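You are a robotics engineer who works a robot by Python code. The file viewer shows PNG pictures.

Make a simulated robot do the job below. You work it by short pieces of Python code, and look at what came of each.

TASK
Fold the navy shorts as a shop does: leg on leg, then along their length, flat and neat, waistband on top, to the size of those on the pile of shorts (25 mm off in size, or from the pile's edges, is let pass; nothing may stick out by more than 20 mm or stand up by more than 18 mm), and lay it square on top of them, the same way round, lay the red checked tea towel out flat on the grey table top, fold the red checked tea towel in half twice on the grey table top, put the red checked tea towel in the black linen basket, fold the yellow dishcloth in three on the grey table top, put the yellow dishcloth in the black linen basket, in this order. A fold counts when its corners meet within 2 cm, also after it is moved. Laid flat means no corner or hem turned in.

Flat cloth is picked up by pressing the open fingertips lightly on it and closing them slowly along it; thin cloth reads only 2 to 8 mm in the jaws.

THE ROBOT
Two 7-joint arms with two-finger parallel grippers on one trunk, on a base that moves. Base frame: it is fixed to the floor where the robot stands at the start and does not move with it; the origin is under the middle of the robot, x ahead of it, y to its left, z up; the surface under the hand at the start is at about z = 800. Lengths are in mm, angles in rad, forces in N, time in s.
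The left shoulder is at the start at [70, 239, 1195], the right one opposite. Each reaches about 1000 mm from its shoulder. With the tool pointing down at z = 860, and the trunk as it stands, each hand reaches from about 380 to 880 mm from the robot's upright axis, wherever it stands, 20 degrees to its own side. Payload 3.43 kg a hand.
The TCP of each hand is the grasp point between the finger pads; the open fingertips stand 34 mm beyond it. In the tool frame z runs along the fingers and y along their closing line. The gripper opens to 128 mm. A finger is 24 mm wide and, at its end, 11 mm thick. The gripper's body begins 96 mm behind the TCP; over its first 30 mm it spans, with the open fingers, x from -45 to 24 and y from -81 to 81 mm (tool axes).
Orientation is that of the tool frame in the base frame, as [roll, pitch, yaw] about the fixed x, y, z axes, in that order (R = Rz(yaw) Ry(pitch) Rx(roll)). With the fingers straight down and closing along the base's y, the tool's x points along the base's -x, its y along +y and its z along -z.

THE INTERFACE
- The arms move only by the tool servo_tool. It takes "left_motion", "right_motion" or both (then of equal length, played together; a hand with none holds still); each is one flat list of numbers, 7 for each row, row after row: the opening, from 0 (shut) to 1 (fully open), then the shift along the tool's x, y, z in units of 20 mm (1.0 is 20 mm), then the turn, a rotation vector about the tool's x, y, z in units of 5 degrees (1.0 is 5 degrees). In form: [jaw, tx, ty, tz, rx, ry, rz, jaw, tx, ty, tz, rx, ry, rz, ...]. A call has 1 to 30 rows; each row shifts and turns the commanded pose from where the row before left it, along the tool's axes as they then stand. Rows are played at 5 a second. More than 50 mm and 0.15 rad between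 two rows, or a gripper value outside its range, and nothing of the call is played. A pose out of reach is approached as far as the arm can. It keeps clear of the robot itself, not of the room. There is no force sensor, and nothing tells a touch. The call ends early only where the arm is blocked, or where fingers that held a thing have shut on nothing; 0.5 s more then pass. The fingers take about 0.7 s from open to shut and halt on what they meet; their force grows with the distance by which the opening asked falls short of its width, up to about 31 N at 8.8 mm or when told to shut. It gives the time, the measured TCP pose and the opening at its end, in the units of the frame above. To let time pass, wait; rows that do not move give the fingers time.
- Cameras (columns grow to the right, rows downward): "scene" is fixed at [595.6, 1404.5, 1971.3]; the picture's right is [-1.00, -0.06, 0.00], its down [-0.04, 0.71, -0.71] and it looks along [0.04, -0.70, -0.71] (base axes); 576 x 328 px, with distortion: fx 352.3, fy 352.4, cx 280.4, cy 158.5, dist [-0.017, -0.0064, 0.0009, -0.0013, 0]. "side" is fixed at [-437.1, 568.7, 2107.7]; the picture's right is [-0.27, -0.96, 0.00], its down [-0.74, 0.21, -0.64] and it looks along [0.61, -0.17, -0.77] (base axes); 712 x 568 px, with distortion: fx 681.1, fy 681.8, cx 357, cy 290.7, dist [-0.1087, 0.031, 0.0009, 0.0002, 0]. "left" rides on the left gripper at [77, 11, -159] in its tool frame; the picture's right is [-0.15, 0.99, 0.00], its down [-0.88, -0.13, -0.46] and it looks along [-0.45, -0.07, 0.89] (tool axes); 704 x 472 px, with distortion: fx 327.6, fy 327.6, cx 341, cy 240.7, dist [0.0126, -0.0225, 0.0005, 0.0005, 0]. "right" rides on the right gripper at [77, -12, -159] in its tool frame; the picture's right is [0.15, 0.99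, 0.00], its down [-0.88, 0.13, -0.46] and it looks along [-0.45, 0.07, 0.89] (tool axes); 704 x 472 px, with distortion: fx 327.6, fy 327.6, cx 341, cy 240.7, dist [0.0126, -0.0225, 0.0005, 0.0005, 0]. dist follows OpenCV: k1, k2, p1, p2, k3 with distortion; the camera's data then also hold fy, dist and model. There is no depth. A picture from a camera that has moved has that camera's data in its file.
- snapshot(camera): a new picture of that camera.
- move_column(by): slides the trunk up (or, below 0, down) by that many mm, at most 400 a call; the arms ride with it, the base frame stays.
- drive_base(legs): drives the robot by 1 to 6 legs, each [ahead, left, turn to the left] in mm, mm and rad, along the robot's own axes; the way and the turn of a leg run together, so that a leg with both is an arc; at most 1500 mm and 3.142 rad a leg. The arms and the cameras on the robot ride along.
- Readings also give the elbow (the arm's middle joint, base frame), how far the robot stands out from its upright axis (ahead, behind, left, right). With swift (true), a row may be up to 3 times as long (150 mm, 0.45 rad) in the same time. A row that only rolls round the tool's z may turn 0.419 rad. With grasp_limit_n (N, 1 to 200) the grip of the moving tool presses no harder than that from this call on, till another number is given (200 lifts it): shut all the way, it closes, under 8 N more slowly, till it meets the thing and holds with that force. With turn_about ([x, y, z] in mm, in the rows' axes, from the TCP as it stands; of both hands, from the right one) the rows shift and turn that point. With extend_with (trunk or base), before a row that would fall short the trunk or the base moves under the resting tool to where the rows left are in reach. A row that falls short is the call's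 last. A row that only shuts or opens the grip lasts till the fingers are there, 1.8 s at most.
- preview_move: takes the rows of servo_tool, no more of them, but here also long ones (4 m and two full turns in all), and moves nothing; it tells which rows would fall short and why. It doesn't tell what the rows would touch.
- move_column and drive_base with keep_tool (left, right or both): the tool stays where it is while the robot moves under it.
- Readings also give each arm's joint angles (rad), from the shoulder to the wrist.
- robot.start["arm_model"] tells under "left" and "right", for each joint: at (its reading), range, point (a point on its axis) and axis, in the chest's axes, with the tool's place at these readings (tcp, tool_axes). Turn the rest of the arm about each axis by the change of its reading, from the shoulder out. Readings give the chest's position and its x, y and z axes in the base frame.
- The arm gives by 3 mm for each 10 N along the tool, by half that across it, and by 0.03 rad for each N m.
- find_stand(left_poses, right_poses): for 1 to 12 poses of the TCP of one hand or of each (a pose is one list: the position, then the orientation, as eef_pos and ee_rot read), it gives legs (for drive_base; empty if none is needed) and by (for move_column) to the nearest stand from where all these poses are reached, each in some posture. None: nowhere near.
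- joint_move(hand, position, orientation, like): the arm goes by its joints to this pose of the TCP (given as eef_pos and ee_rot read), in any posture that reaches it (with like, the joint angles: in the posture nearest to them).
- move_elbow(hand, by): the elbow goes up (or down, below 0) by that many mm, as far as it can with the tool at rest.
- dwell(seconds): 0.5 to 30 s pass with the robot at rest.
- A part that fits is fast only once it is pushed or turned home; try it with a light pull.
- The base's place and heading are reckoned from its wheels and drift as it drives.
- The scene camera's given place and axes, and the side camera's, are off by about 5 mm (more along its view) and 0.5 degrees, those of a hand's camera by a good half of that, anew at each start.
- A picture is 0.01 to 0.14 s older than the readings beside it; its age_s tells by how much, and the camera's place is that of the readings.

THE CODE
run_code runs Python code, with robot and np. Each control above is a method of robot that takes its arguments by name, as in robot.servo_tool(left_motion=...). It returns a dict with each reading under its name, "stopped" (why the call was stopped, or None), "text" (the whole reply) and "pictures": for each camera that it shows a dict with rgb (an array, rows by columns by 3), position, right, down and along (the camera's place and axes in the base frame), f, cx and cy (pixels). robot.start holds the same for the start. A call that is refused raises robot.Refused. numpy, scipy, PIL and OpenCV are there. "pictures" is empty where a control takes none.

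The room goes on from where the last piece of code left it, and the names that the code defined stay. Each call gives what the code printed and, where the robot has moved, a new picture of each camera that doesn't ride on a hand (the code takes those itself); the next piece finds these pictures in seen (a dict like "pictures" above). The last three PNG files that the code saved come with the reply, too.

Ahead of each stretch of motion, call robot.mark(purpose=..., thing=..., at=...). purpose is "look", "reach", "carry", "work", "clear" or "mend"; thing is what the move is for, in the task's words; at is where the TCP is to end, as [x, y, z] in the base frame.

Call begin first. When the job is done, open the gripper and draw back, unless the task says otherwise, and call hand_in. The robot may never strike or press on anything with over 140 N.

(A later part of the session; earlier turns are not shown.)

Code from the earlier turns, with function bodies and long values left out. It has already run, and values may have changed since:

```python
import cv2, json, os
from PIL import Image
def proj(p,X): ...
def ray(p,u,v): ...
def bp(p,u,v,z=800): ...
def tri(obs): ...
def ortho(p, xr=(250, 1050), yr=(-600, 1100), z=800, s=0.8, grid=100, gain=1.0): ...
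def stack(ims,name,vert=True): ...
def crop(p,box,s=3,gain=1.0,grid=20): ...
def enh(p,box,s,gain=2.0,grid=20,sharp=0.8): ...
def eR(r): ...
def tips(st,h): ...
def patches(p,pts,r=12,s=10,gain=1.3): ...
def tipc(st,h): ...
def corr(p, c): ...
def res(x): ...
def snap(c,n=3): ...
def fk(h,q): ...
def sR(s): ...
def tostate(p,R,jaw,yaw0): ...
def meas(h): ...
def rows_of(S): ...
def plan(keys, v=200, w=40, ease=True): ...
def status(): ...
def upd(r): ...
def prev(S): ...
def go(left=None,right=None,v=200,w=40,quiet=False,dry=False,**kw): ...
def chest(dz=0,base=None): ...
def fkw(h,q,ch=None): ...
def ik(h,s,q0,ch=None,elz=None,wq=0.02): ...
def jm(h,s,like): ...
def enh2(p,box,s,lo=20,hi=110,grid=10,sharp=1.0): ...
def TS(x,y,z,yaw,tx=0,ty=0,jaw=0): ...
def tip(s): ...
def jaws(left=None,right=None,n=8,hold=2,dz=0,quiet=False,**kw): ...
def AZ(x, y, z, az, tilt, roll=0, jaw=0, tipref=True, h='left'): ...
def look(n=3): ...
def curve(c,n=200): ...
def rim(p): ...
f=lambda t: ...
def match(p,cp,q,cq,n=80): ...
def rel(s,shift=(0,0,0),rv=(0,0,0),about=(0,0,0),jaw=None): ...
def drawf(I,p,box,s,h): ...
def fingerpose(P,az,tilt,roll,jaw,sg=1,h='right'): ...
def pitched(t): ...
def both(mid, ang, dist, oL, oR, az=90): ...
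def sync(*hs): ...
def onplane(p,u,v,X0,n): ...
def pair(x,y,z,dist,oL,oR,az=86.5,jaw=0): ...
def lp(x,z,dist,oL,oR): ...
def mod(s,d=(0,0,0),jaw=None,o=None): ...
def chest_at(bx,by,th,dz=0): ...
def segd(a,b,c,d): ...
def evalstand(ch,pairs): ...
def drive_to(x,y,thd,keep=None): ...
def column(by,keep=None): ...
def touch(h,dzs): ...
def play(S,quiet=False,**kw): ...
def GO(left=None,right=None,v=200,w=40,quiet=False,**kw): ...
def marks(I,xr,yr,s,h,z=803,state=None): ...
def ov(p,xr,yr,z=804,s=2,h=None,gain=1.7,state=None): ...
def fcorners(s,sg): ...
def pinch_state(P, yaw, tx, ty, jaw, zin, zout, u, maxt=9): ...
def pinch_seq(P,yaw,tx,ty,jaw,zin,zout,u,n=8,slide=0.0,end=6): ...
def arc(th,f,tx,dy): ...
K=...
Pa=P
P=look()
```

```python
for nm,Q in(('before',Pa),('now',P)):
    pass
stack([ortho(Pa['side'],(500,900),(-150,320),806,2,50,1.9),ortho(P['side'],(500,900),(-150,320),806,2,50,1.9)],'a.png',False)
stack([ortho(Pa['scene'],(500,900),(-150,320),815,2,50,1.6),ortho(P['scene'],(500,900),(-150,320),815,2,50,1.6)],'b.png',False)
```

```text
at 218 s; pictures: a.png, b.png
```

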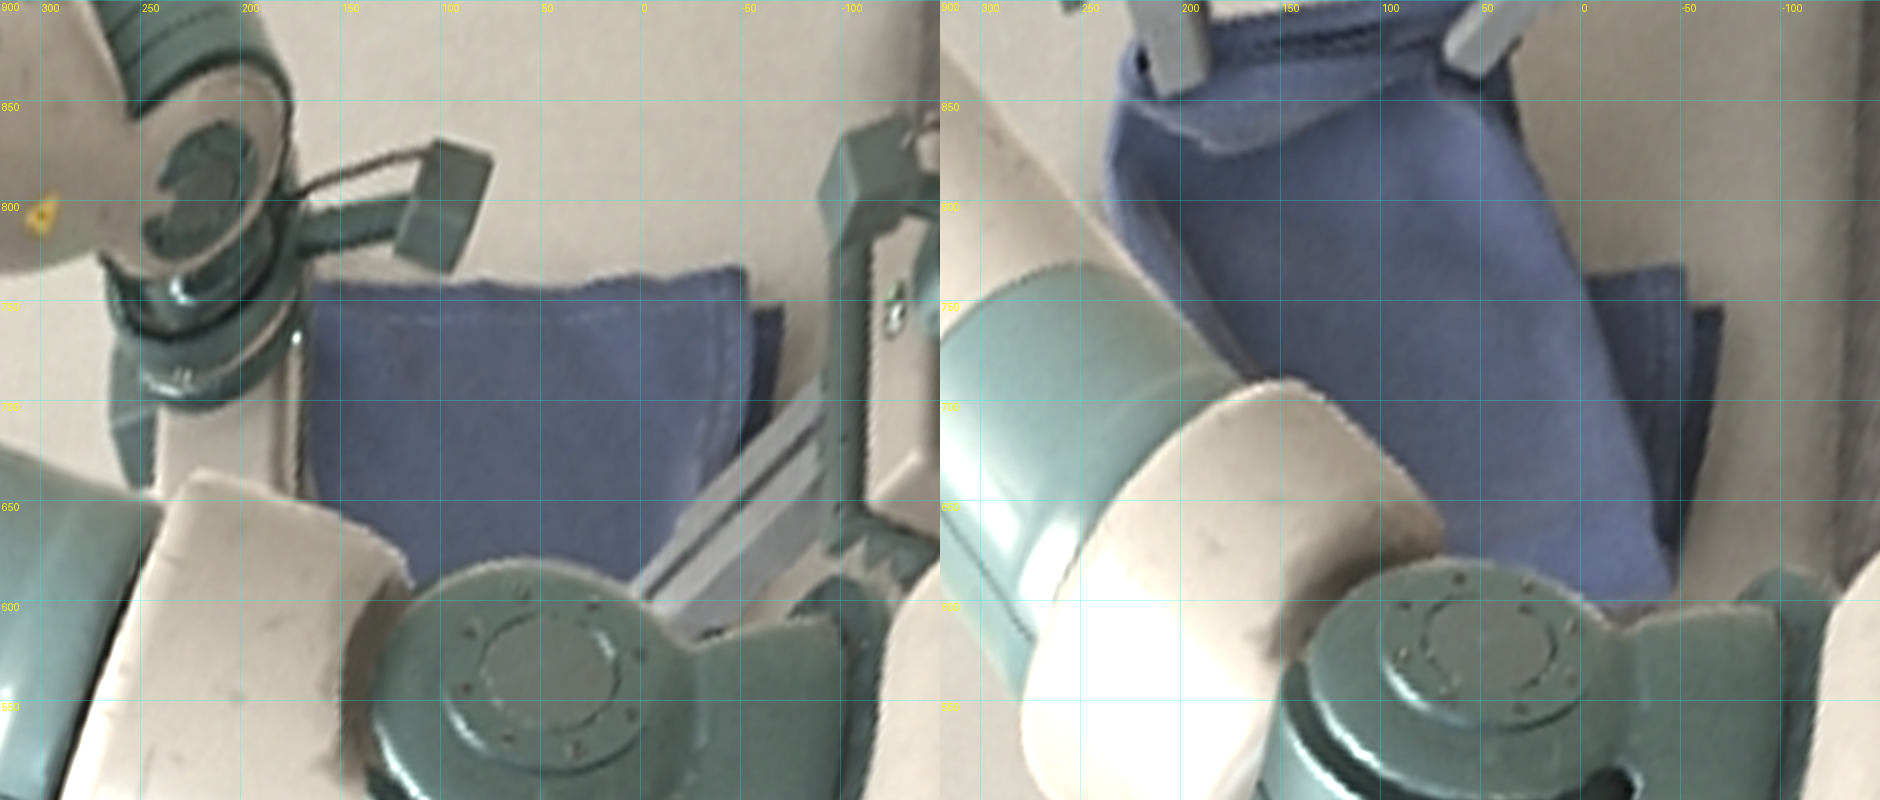

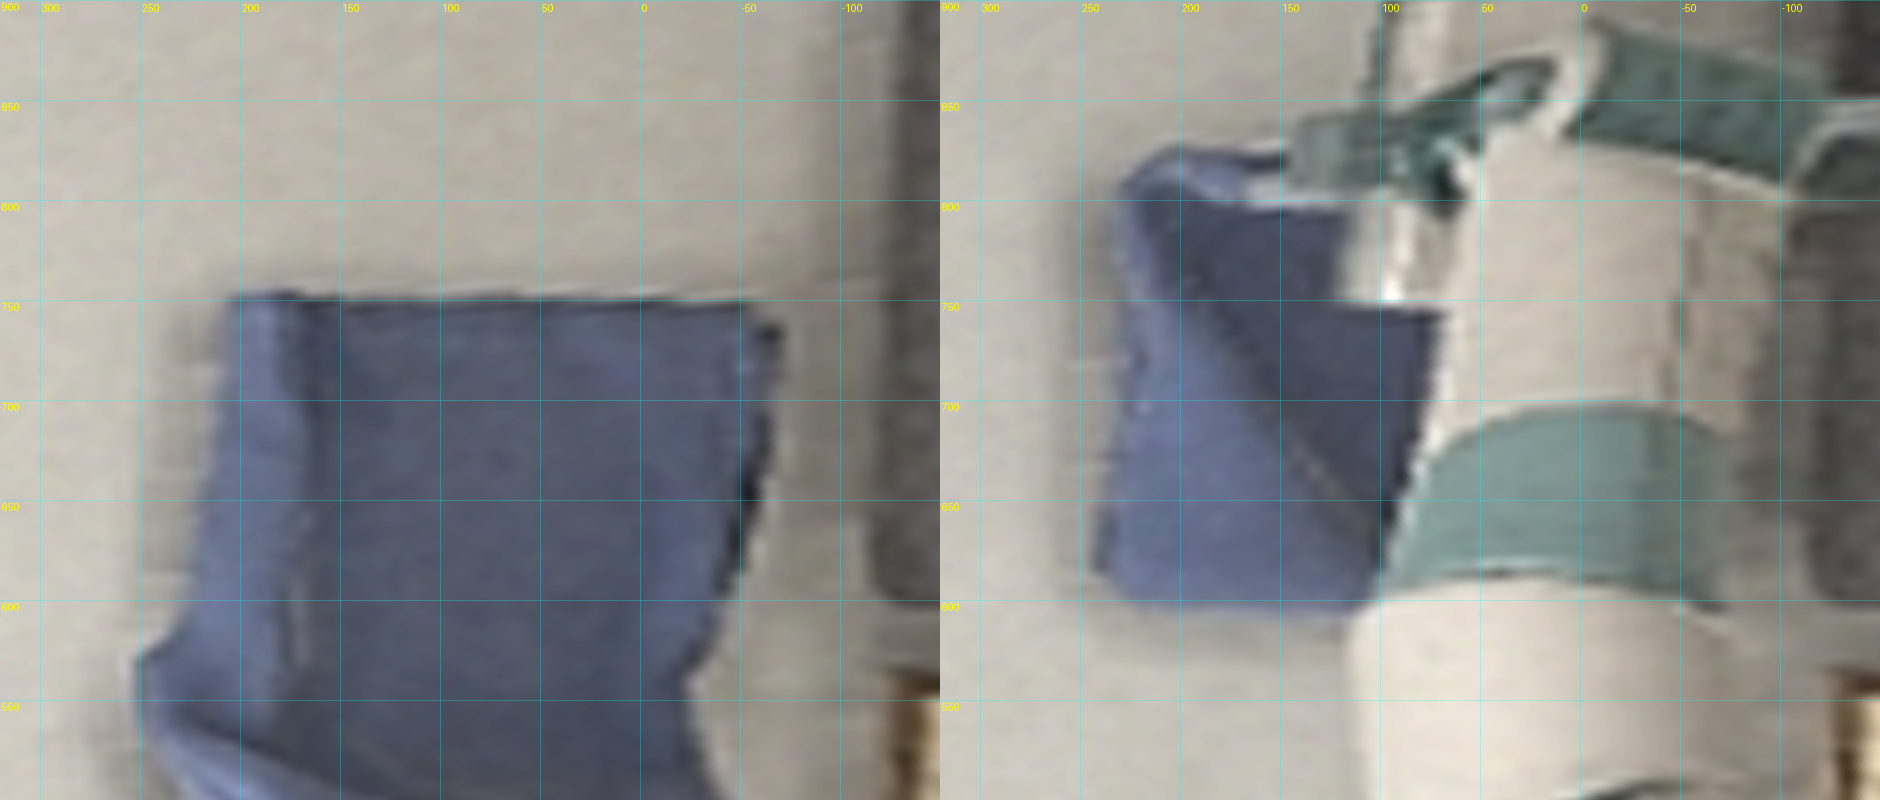

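```python
def two(xl,xr,z,tx,jaw,yl=218,yr=86,tl=-27,tr=20): return TS(xl,yl,z,88,tx,tl,jaw),TS(xr,yr,z,-92,tx,tr,jaw)
K1=[two(815,821,838,10,0),two(818,823,822,10,0)]
K2=[two(824,829,821,11,18),two(834,839,820,13,32),two(868,871,818,19,32),two(880,882,845,22,32),two(850,850,905,17,32),two(760,760,960,5,32)]
go(left=[k[0] for k in K1+K2],right=[k[1] for k in K1+K2],v=100,dry=True)
```

```text
preview 16 rows: right hand would fall short: row 5 (row 5: the arm is stretched; short by 22.0 mm and 0.07 rad; another posture of the arm reaches the last pose; with extend_with the robot looks for a place from which the rows are in reach)
at 218 s; pictures: scene, side
```

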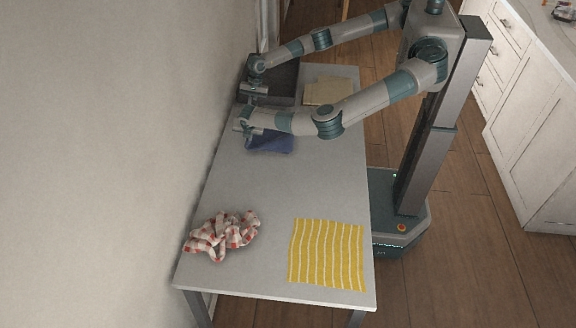

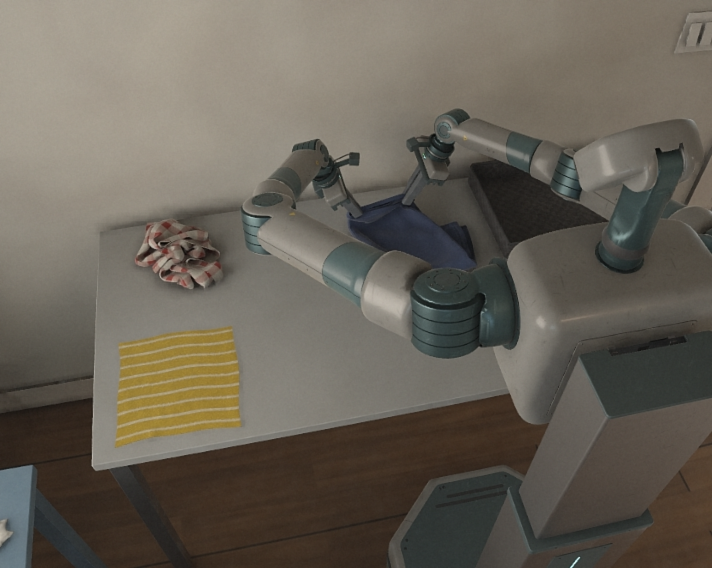

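```python
def low(s): return min(fcorners(s,1)[:,2].min(),fcorners(s,-1)[:,2].min())
K1=[two(815,821,840,11,0),two(818,823,824,13,0)]
K2=[two(824,829,824,15,16),two(834,839,825,17,28),two(868,871,826,24,28),two(880,882,850,26,28),two(850,850,905,19,28),two(760,760,960,5,32)]
for k in K1+K2: print(low(k[0]).round(1),low(k[1]).round(1))
go(left=[k[0] for k in K1+K2],right=[k[1] for k in K1+K2],v=60,dry=True)
```

```text
832.2 833.7
815.8 817.2
813.3 814.9
811.9 813.6
810.1 811.6
833.3 834.8
891.1 892.7
951.8 953.8
preview 25 rows: every row is in reach
at 218 s; pictures: scene, side
```

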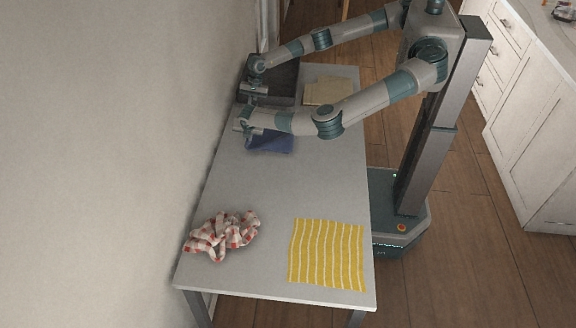

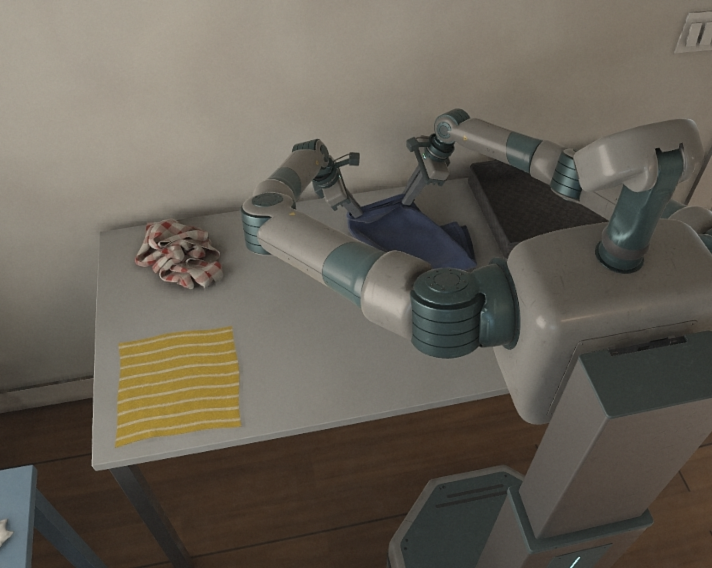

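```python
GO(left=[k[0] for k in K1],right=[k[1] for k in K1],v=90,quiet=True)
a=[two(818,823,824,13,0),two(820,825,824,13.6,16),two(824,829,825,15,24),two(828,833,825,16,28)]
play({'left':np.array([k[0] for k in a]),'right':np.array([k[1] for k in a])})
robot.mark(purpose="clear",thing="navy shorts",at=[757,233,990])
GO(left=[k[0] for k in K2[2:]],right=[k[1] for k in K2[2:]],v=110)
P=look()
stack([Image.fromarray(P['left']['rgb']),Image.fromarray(P['right']['rgb'])],'a.png')
stack([enh(P['scene'],(220,70,380,190),6,1.6,20),enh(P['side'],(340,170,520,340),5,1.8,20)],'b.png')
stack([ortho(P['left'],(520,920),(-150,320),815,2,50,1.7),ortho(P['right'],(520,920),(-150,320),815,2,50,1.7)],'c.png',False)
```

```text
left meas [819.4 234.6 852.7  88.3  16.  -27.1  27.7] err [ 0.4  1.4 -1.3  0.3  0.  -0.1] q [ 1.19  0.62 -1.58  1.07 -1.37  0.76 -1.27] elb [466.0, 474.0, 1179.0]
right meas [823.4  75.  855.5 -91.8  15.8  20.   28.1] err [-0.4  0.5 -0.2  0.2 -0.2 -0. ] q [ 1.14 -0.05 -1.32  0.66 -1.91  0.96 -0.96] elb [473.0, -176.0, 1146.0]
t 220.7 chest [31.6, 40.0, 1314.9] base [25.6, 38.7, -0.063]
left meas [756.9 235.2 989.1  87.9   4.9 -27.2  31. ] err [-0.2  1.8 -1.1 -0.1 -0.1 -0.2] q [ 1.42  0.77 -1.62  1.38 -1.3   1.04 -1.05] elb [454.0, 526.0, 1263.0]
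right meas [756.2  75.3 992.1 -91.8   5.1  19.7  31.3] err [-0.9  0.9  0.3  0.2  0.1 -0.3] q [ 1.27  0.1  -1.27  1.1  -1.81  1.34 -0.68] elb [490.0, -244.0, 1198.0]
t 224.1 chest [31.6, 39.9, 1314.8] base [25.6, 38.7, -0.063]
at 224 s; pictures: scene, side, a.png, b.png, c.png
```

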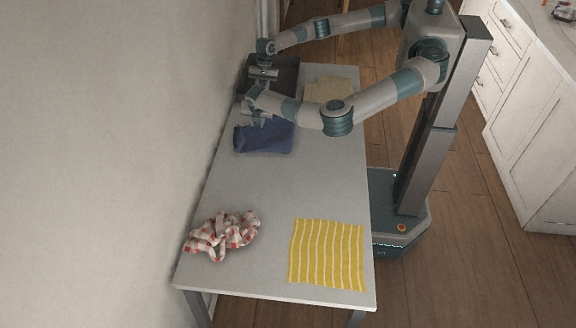

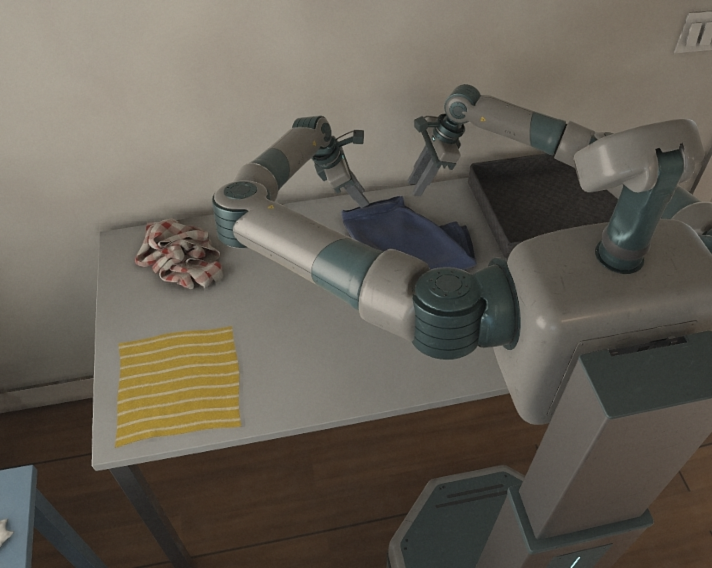

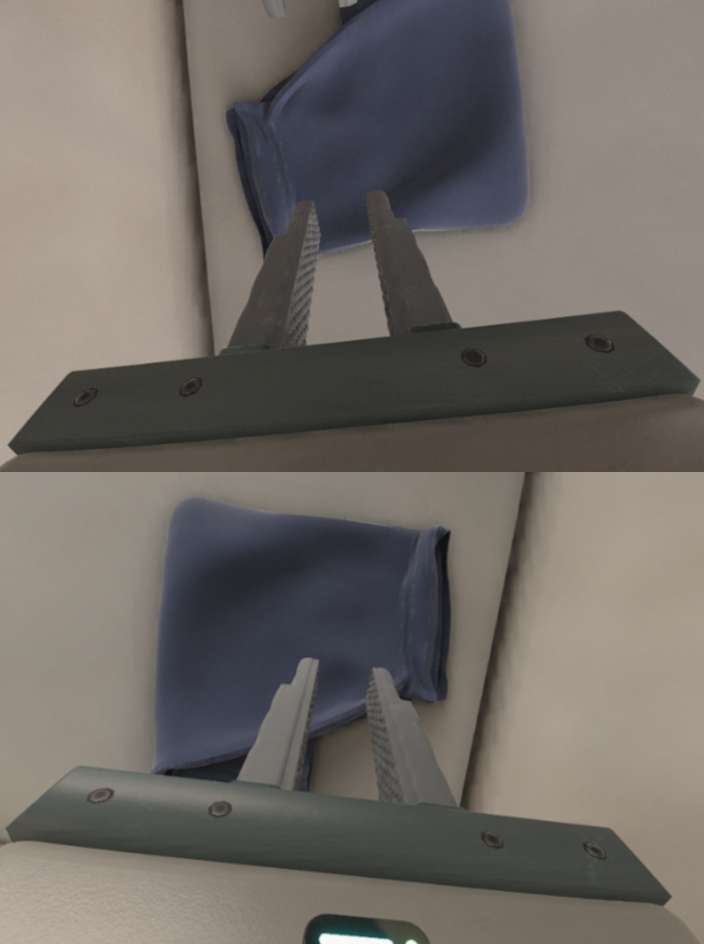

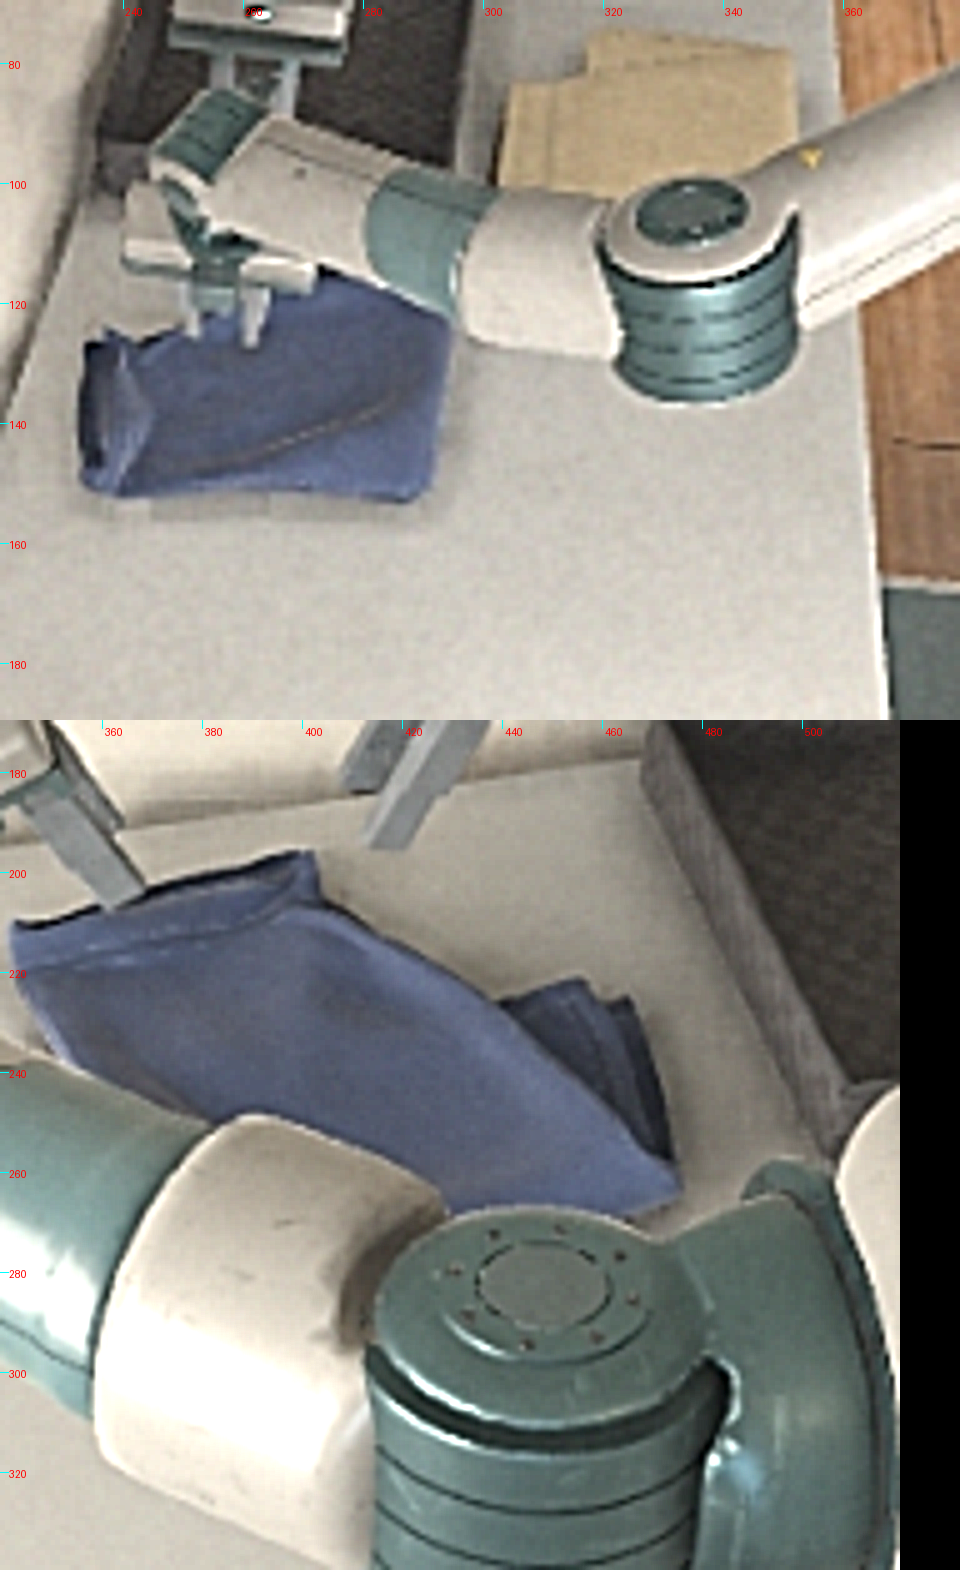

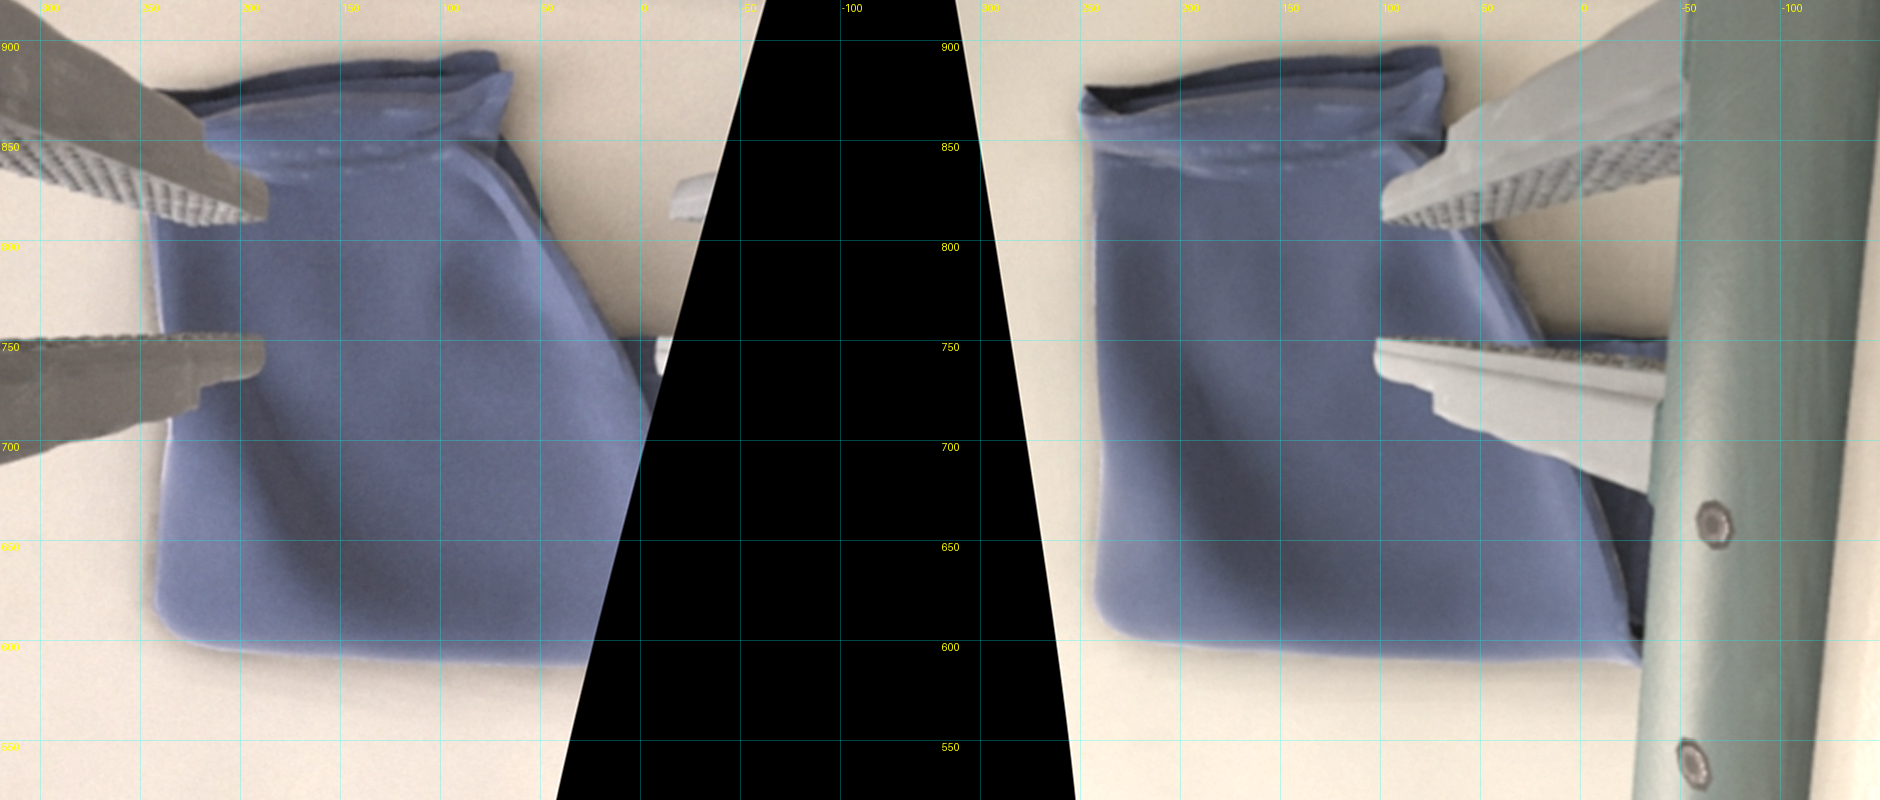

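```python
Pb=P
stack([enh2(P['left'],(210,80,320,270),6,15,130,10,0.6),enh2(P['right'],(370,45,480,235),6,15,130,10,0.6)],'a.png',False)
stack([enh2(P['side'],(335,185,415,235),12,15,130,10,0.6),enh2(P['scene'],(225,115,305,160),12,30,170,10,0.6)],'b.png')
for c in('left','right'): print(c,P[c]['position'])
```

```text
left [ 728.2   235.4  1159.78]
right [ 732.     94.18 1165.27]
at 224 s; pictures: a.png, b.png
```

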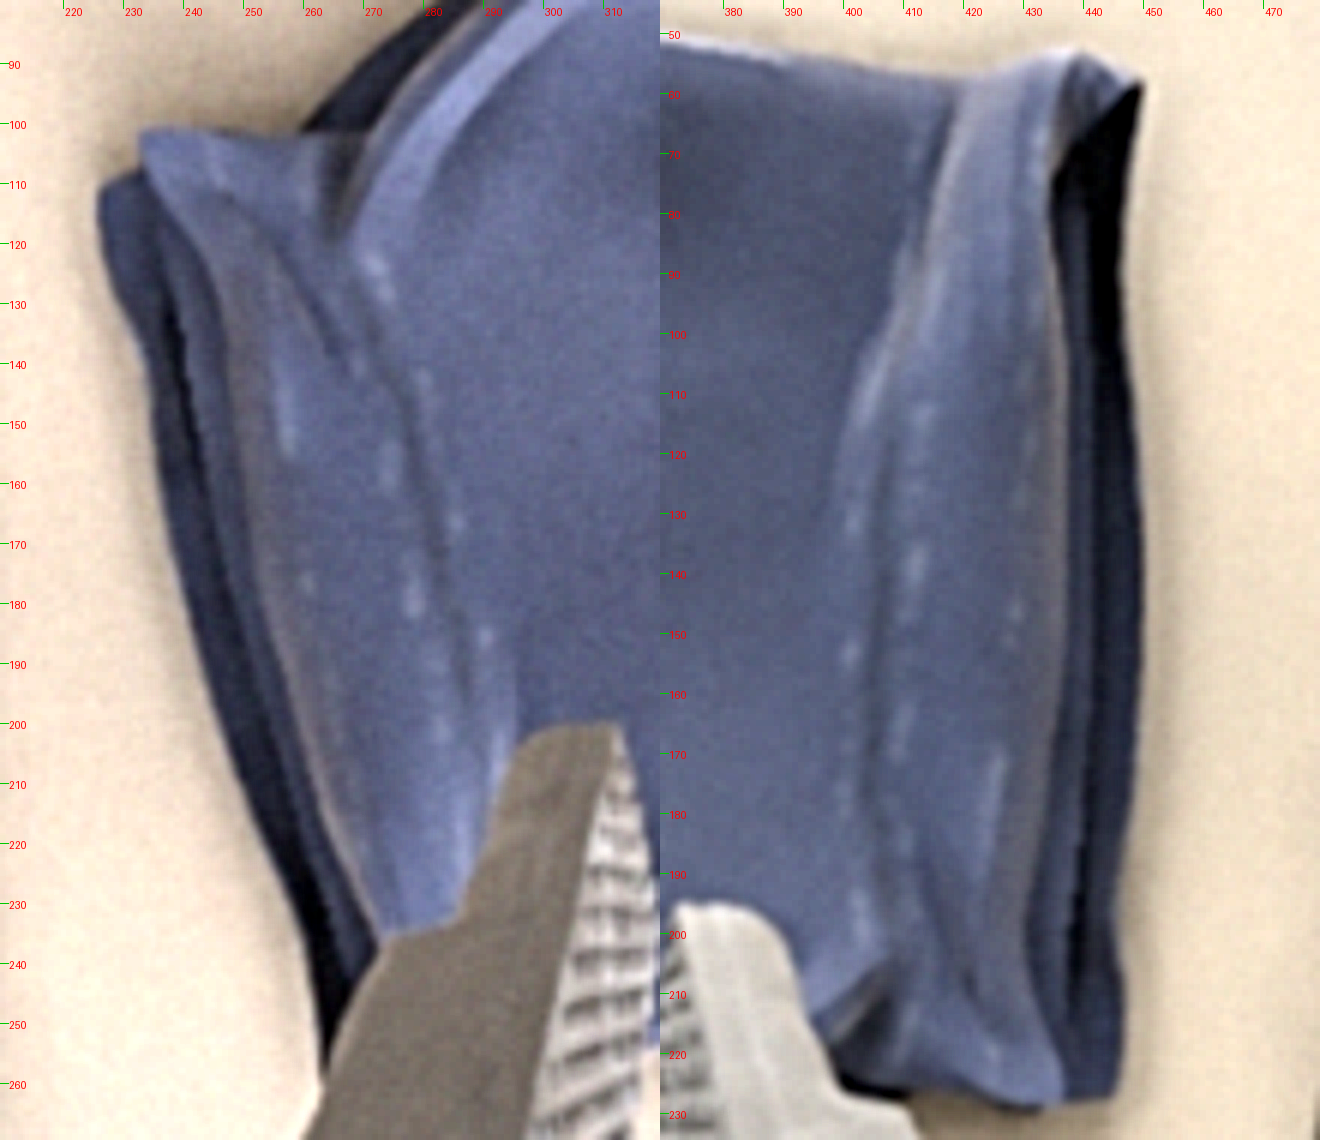

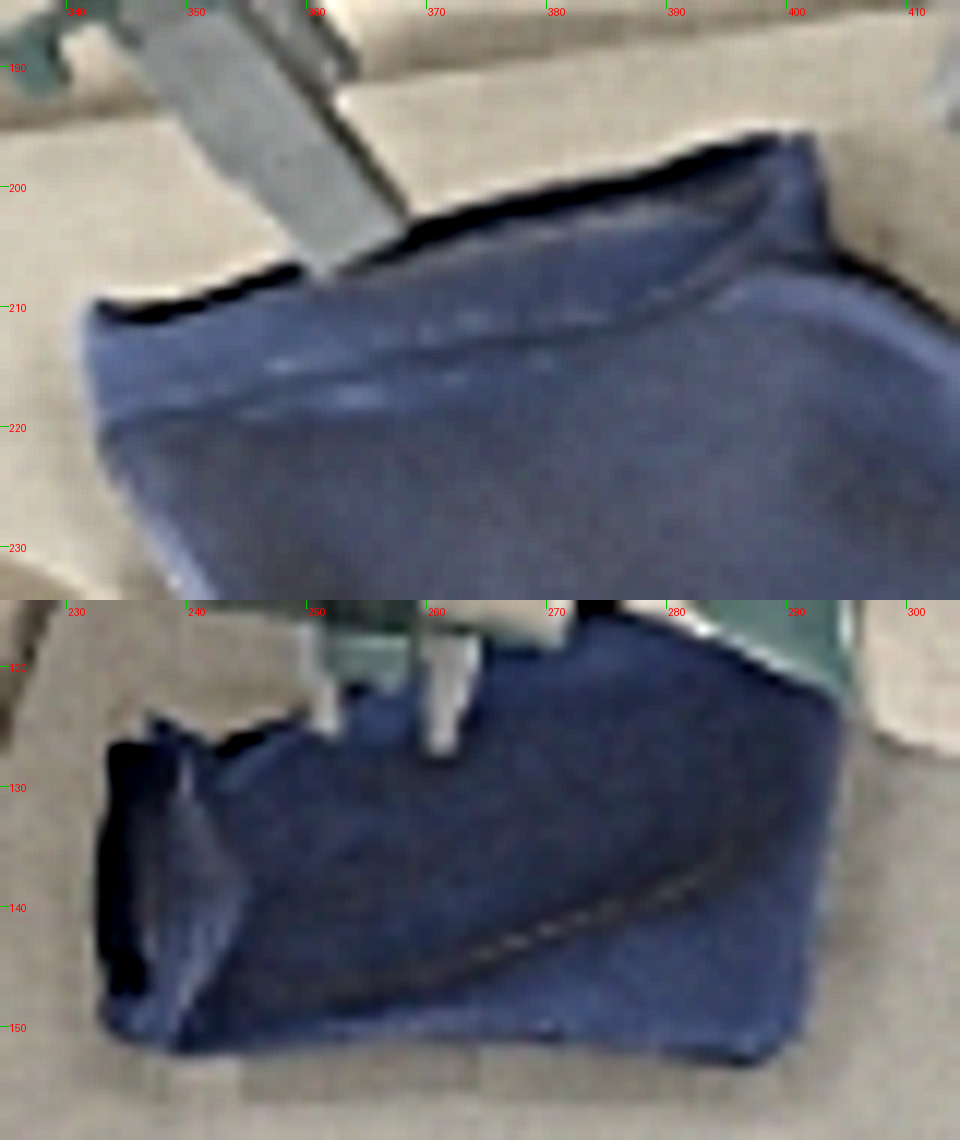

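```python
L,R,SD,SC=P['left'],P['right'],P['side'],P['scene']
print('top right corner',tri([(L,233,102),(R,436,227.5)]), tri([(L,233,102),(R,436,227.5),(SD,402,195.8),(SC,236.5,124)]))
print('low right corner',tri([(L,226,111),(R,445,226)]),tri([(L,226,111),(R,445,226),(SC,233.5,126.5)]))
print('left corner',tri([(R,449.5,58),(SD,342,209.5),(SC,233,149)]))
print('stitch',tri([(L,278,178),(R,412,140)]),tri([(L,290,185),(R,402,131)]),tri([(L,258,150),(R,426,176)]))
# dense stereo
def dense(pa,pb,xr,yr,zs,s=1,win=15):
    best=None;C=[]
    for z in zs:
        a=np.asarray(ortho(pa,xr,yr,z,s,0,1)).astype(np.float32).sum(2);b=np.asarray(ortho(pb,xr,yr,z,s,0,1)).astype(np.float32).sum(2)
        a=cv2.GaussianBlur(a,(0,0),1.2)-cv2.GaussianBlur(a,(0,0),8);b=cv2.GaussianBlur(b,(0,0),1.2)-cv2.GaussianBlur(b,(0,0),8)
        g=lambda x:cv2.GaussianBlur(x,(0,0),win/2)
        C.append(g(a*b)/np.sqrt(g(a*a)*g(b*b)+1e-3))
    C=np.array(C);return np.array(zs)[C.argmax(0)],C.max(0)
Z,Cc=dense(L,R,(580,910),(-40,260),np.arange(795,875,2))
for x in range(900,580,-20): print(x,' '.join('%4s'%(Z[910-x,260-y]-800 if Cc[910-x,260-y]>.6 else '.') for y in range(250,-30,-20)))
print('   ',' '.join('%4d'%y for y in range(250,-30,-20)))
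```

```text
top right corner (array([878.86,  70.91, 828.77]), [array([-0.9,  0.1]), array([-0.9, -0.1])]) (array([878.17,  69.9 , 830.74]), [array([-1.4, -1.8]), array([-0.9,  1. ]), array([-0.7, -0.4]), array([0.3, 0.4])])
low right corner (array([894.67,  72.52, 815.78]), [array([-1.1,  0.1]), array([-1.1, -0.1])]) (array([894.38,  72.74, 817.67]), [array([-1.7, -0.4]), array([-0.5, -0.1]), array([0.2, 0.2])])
left corner (array([871.35, 241.79, 827.06]), [array([-0.5,  0.9]), array([-0.4, -0.2]), array([ 0.1, -0. ])])
stitch (array([842.45, 159.14, 825.11]), [array([-0.8,  0.1]), array([-0.8, -0. ])]) (array([831.97, 167.84, 820.55]), [array([-0.9,  0.1]), array([-0.9, -0. ])]) (array([862.41, 124.46, 821.87]), [array([-1.7,  0.2]), array([-1.8, -0.1])])
900   65   17   25   29   39   39   45   45   51    7   27   57   57    .
880    .   63   41   37   51   65   15   69   27    .   67   67    .    .
860    .   33   41   41   53   73   53   69   53   17   21    .    .    .
840    .    .   23   11   73   73   21    .    .    .   39    .    .    .
820    .    .    .    .   11   71    .    .    .    .    .    .    .    .
800   13   13    .    .    .   11    9    .    .    .    .   13    .    .
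780   21   21   17   17   17   15   17   21   15   23   27   23   17    .
760    .   27   41    .   17   19   19    .   49   19   27   33   17    .
740    .    .    .    .   31   25    .    .    .    .    .    .    .    .
720    .    .    .   17   21   25   21    .    .    .    .    .    .    .
700    .   29   27   25   21    .   17   15    .    .    .    .    .    .
680   19   21   27   33   25   19   19   19    .    .    .    .    .    .
660   -5   19   29   39   27   15    .    .    .    .    .    .    .    .
640   -3   17   31   35   31   69   73   73   69   35    .    .    .    .
620   -1   15   19   27   33   29   29   31   35   29    7    .    .    .
600   -1    7   -5   -5   73   -3    3   -1   11    5    3    .    .    .
     250  230  210  190  170  150  130  110   90   70   50   30   10  -10
at 224 s; pictures: none, as the robot has not moved
```

```python
def atlow(x,y,zl,yaw,tx,ty,jaw):
    s=TS(x,y,900,yaw,tx,ty,jaw); s[2]+=zl-low(s); return s
Lk=[TS(830,180,925,35,10,-10,85),atlow(878,158,850,6,14,0,104)]
Rk=[TS(740,10,915,-92,4,14,8),atlow(730,-28,835,-92,3,10,0)]
robot.mark(purpose="work",thing="navy shorts",at=[832,146,838])
GO(left=Lk,right=Rk,v=180,w=60)
P=look()
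stack([ov(P['left'],(700,940),(0,300),820,3,'left'),ov(P['right'],(600,840),(-150,150),812,3,'right')],'a.png',False)
stack([Image.fromarray(P['left']['rgb']),Image.fromarray(P['right']['rgb'])],'b.png')
```

```text
left meas [869.7 159.1 887.5   6.2  13.9  -0.2 103. ] err [-0.1  1.1 -0.   0.2 -0.1 -0.2] q [ 1.37  0.25 -1.78  0.8  -1.69  1.05 -2.34] elb [528.0, 320.0, 1226.0]
right meas [727.8 -33.5 871.7 -91.8   2.9   9.8   0. ] err [-0.4  0.4  0.6  0.2 -0.1 -0.2] q [ 1.16  0.24 -1.39  1.16 -1.89  1.32 -0.72] elb [464.0, -302.0, 1151.0]
t 227.3 chest [31.9, 38.7, 1314.8] base [25.6, 38.7, -0.063]
at 227 s; pictures: scene, side, a.png, b.png
```

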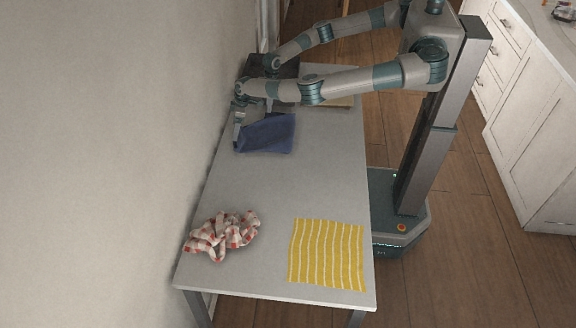

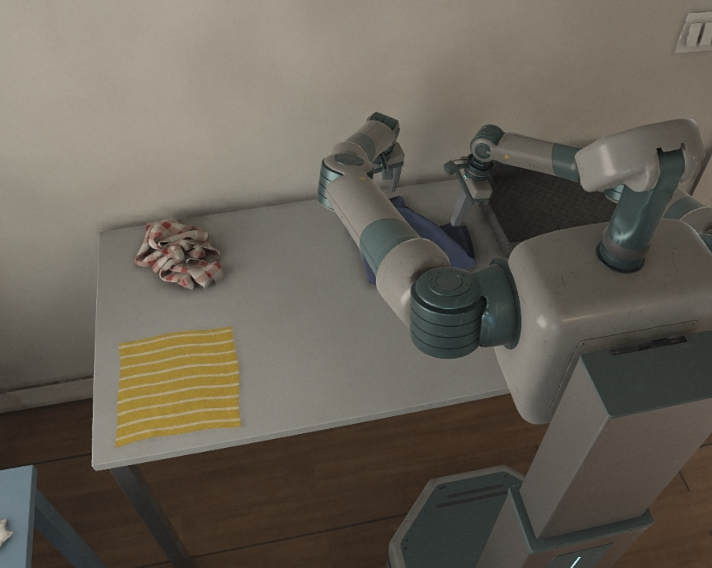

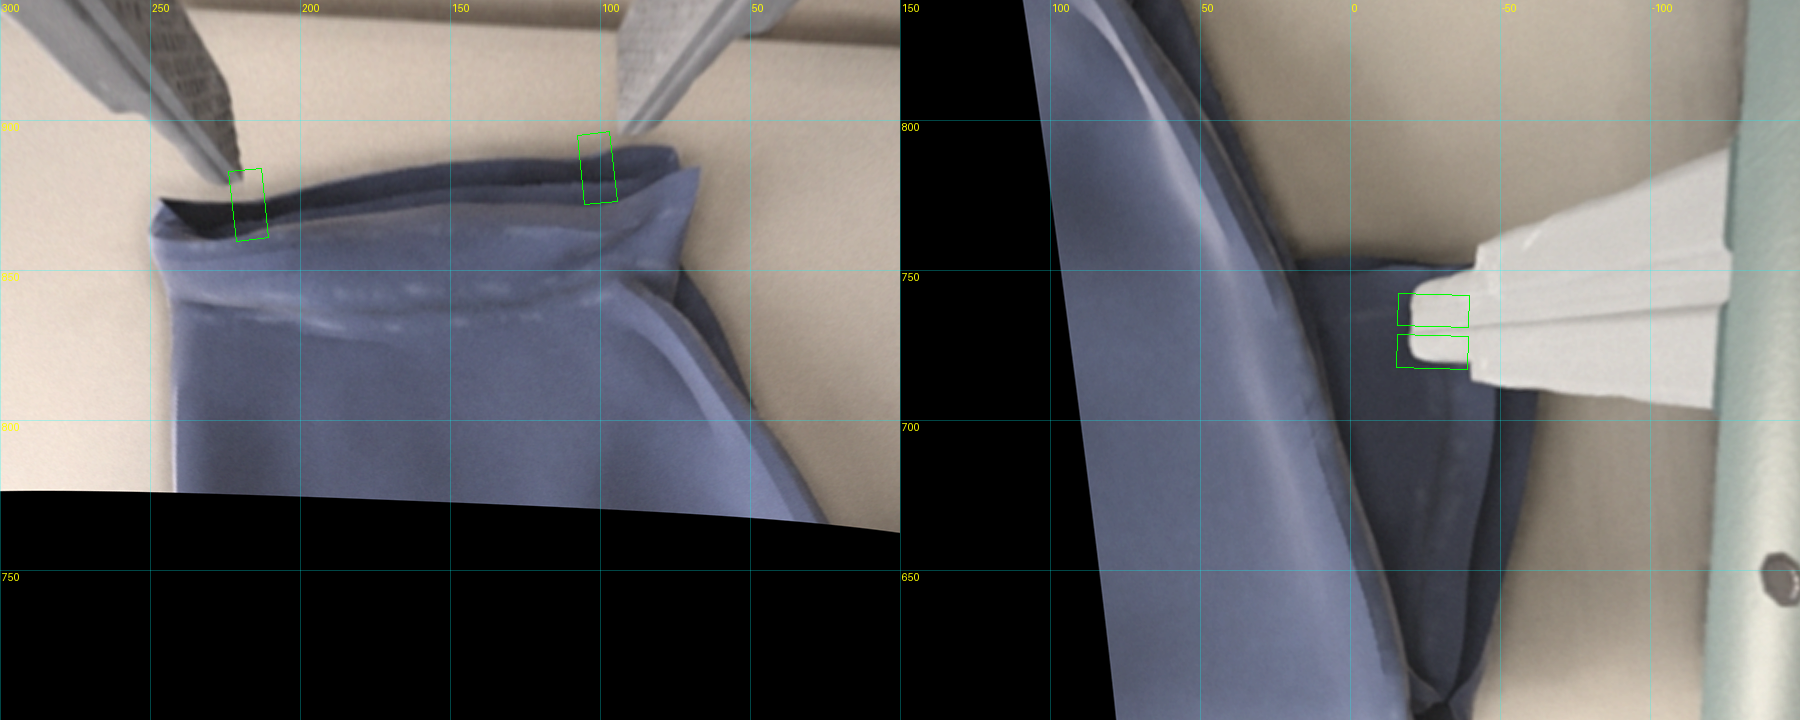

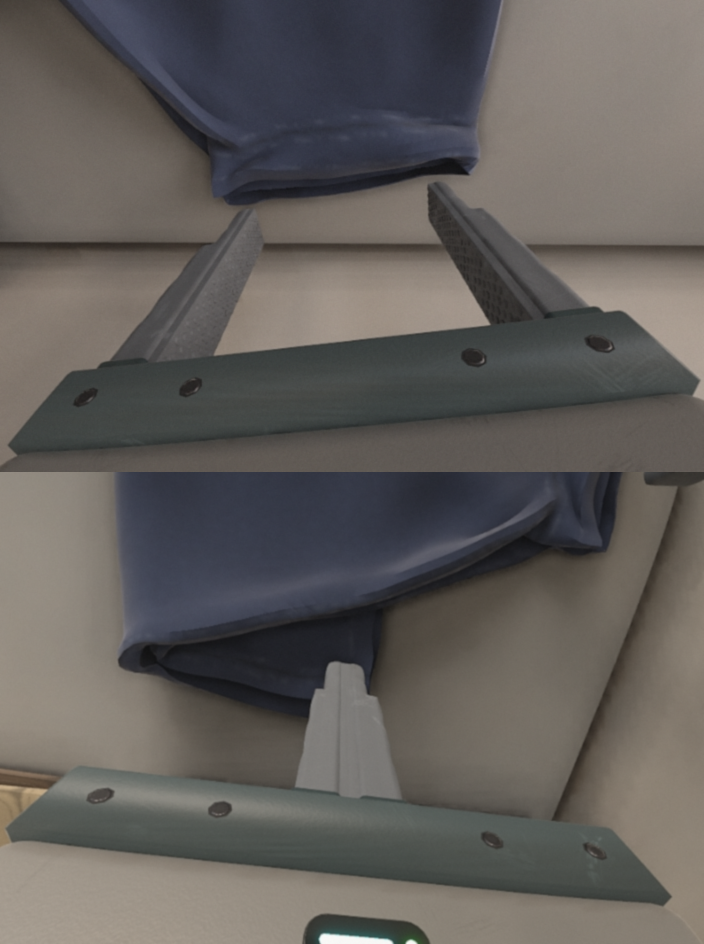

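```python
GO(left=[atlow(867,157,832,6,14,0,104),atlow(866,157,803,6,14,0,104)],right=[atlow(730,-30,818,-92,3,10,0),atlow(730,-30,803,-92,3,10,0)],v=60)
print(low(meas('left')),low(meas('right')))
P=look()
stack([ov(P['left'],(760,940),(20,290),808,4,'left')],'a.png',False)
stack([Image.fromarray(P['left']['rgb']),Image.fromarray(P['right']['rgb'])],'b.png')
```

```text
left meas [858.1 157.1 843.5   6.3  14.    0.2 102.6] err [0.3 0.1 3.  0.3 0.  0.2] q [ 1.31  0.23 -1.8   0.76 -1.72  1.   -2.33] elb [523.0, 312.0, 1200.0]
right meas [727.7 -35.9 841.9 -91.8   3.    9.9   0. ] err [-0.5  0.   2.8  0.2 -0.  -0.1] q [ 1.13  0.22 -1.4   1.1  -1.9   1.27 -0.75] elb [460.0, -294.0, 1137.0]
t 228.9 chest [30.4, 38.4, 1315.0] base [25.6, 38.7, -0.063]
806.0956614901729 805.7930293684855
at 229 s; pictures: scene, side, a.png, b.png
```

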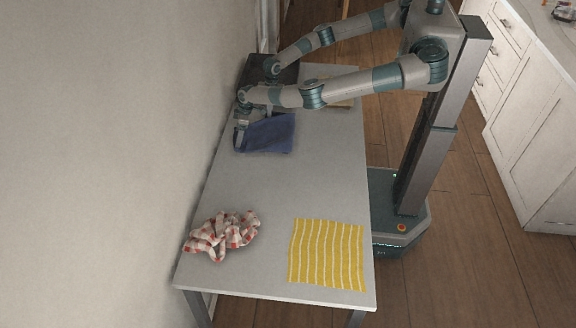

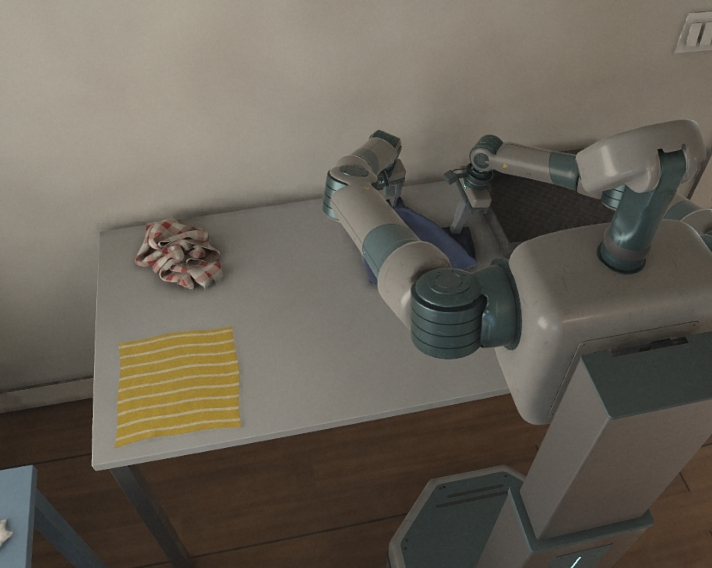

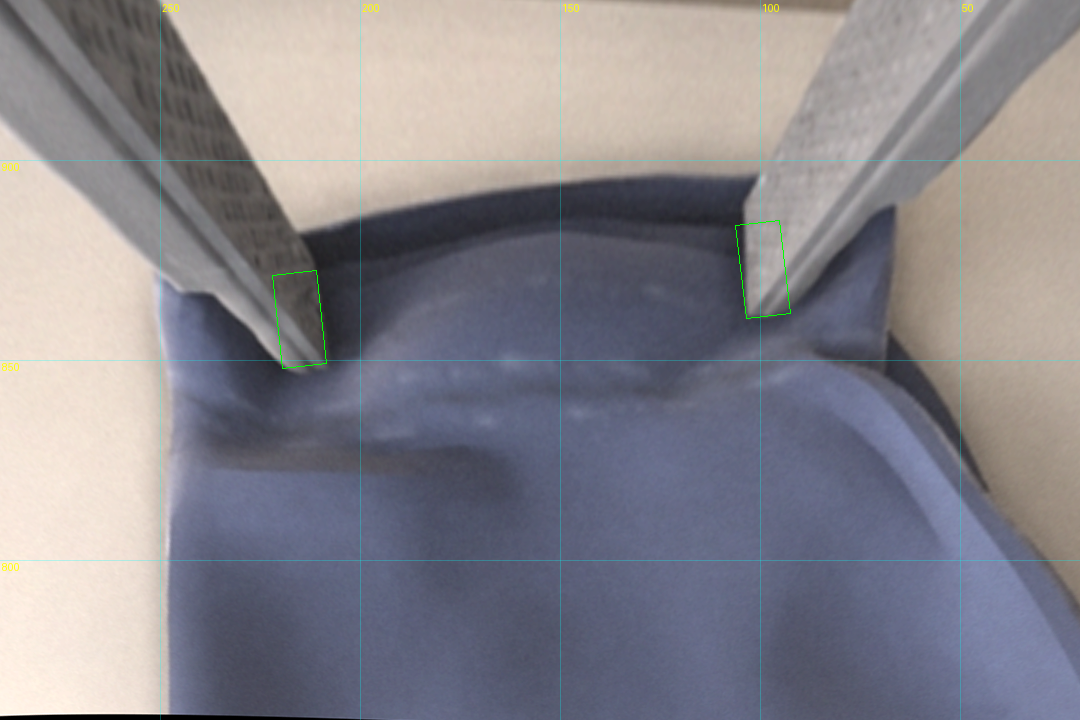

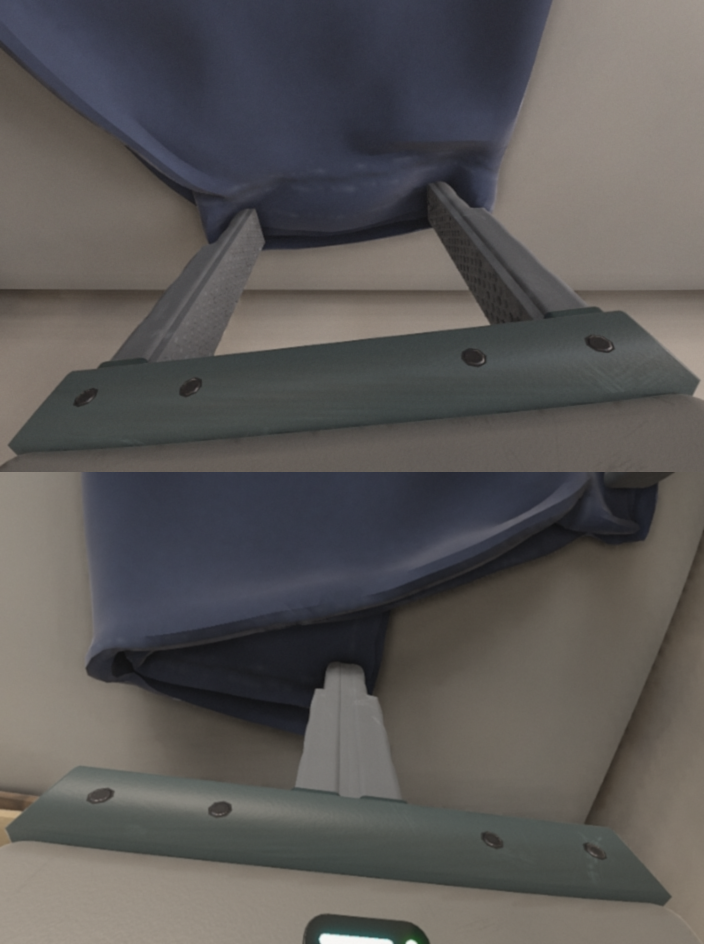

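```python
GO(left=[atlow(845,151,804.2,4,12,0,104)],v=35)
print(low(meas('left')),low(meas('right')))
P=look()
stack([Image.fromarray(P['left']['rgb']),Image.fromarray(P['right']['rgb'])],'b.png')
stack([ortho(Pb['scene'],(520,920),(-150,320),815,2,50,1.6),ortho(P['scene'],(520,920),(-150,320),815,2,50,1.6)],'a.png',False)
```

```text
left meas [839.2 152.2 843.    4.1  12.1   0.5 103. ] err [1.3 1.2 2.1 0.1 0.1 0.5] q [ 1.32  0.26 -1.81  0.85 -1.72  1.03 -2.31] elb [523.0, 323.0, 1204.0]
right meas [727.9 -35.6 841.7 -91.8   2.9   9.8   0. ] err [-0.3  0.3  2.6  0.2 -0.1 -0.2] q [ 1.13  0.22 -1.4   1.1  -1.9   1.27 -0.75] elb [460.0, -294.0, 1137.0]
t 230.3 chest [31.0, 38.6, 1314.8] base [25.6, 38.7, -0.062]
806.828952460964 805.6154628972646
at 230 s; pictures: scene, side, b.png, a.png
```

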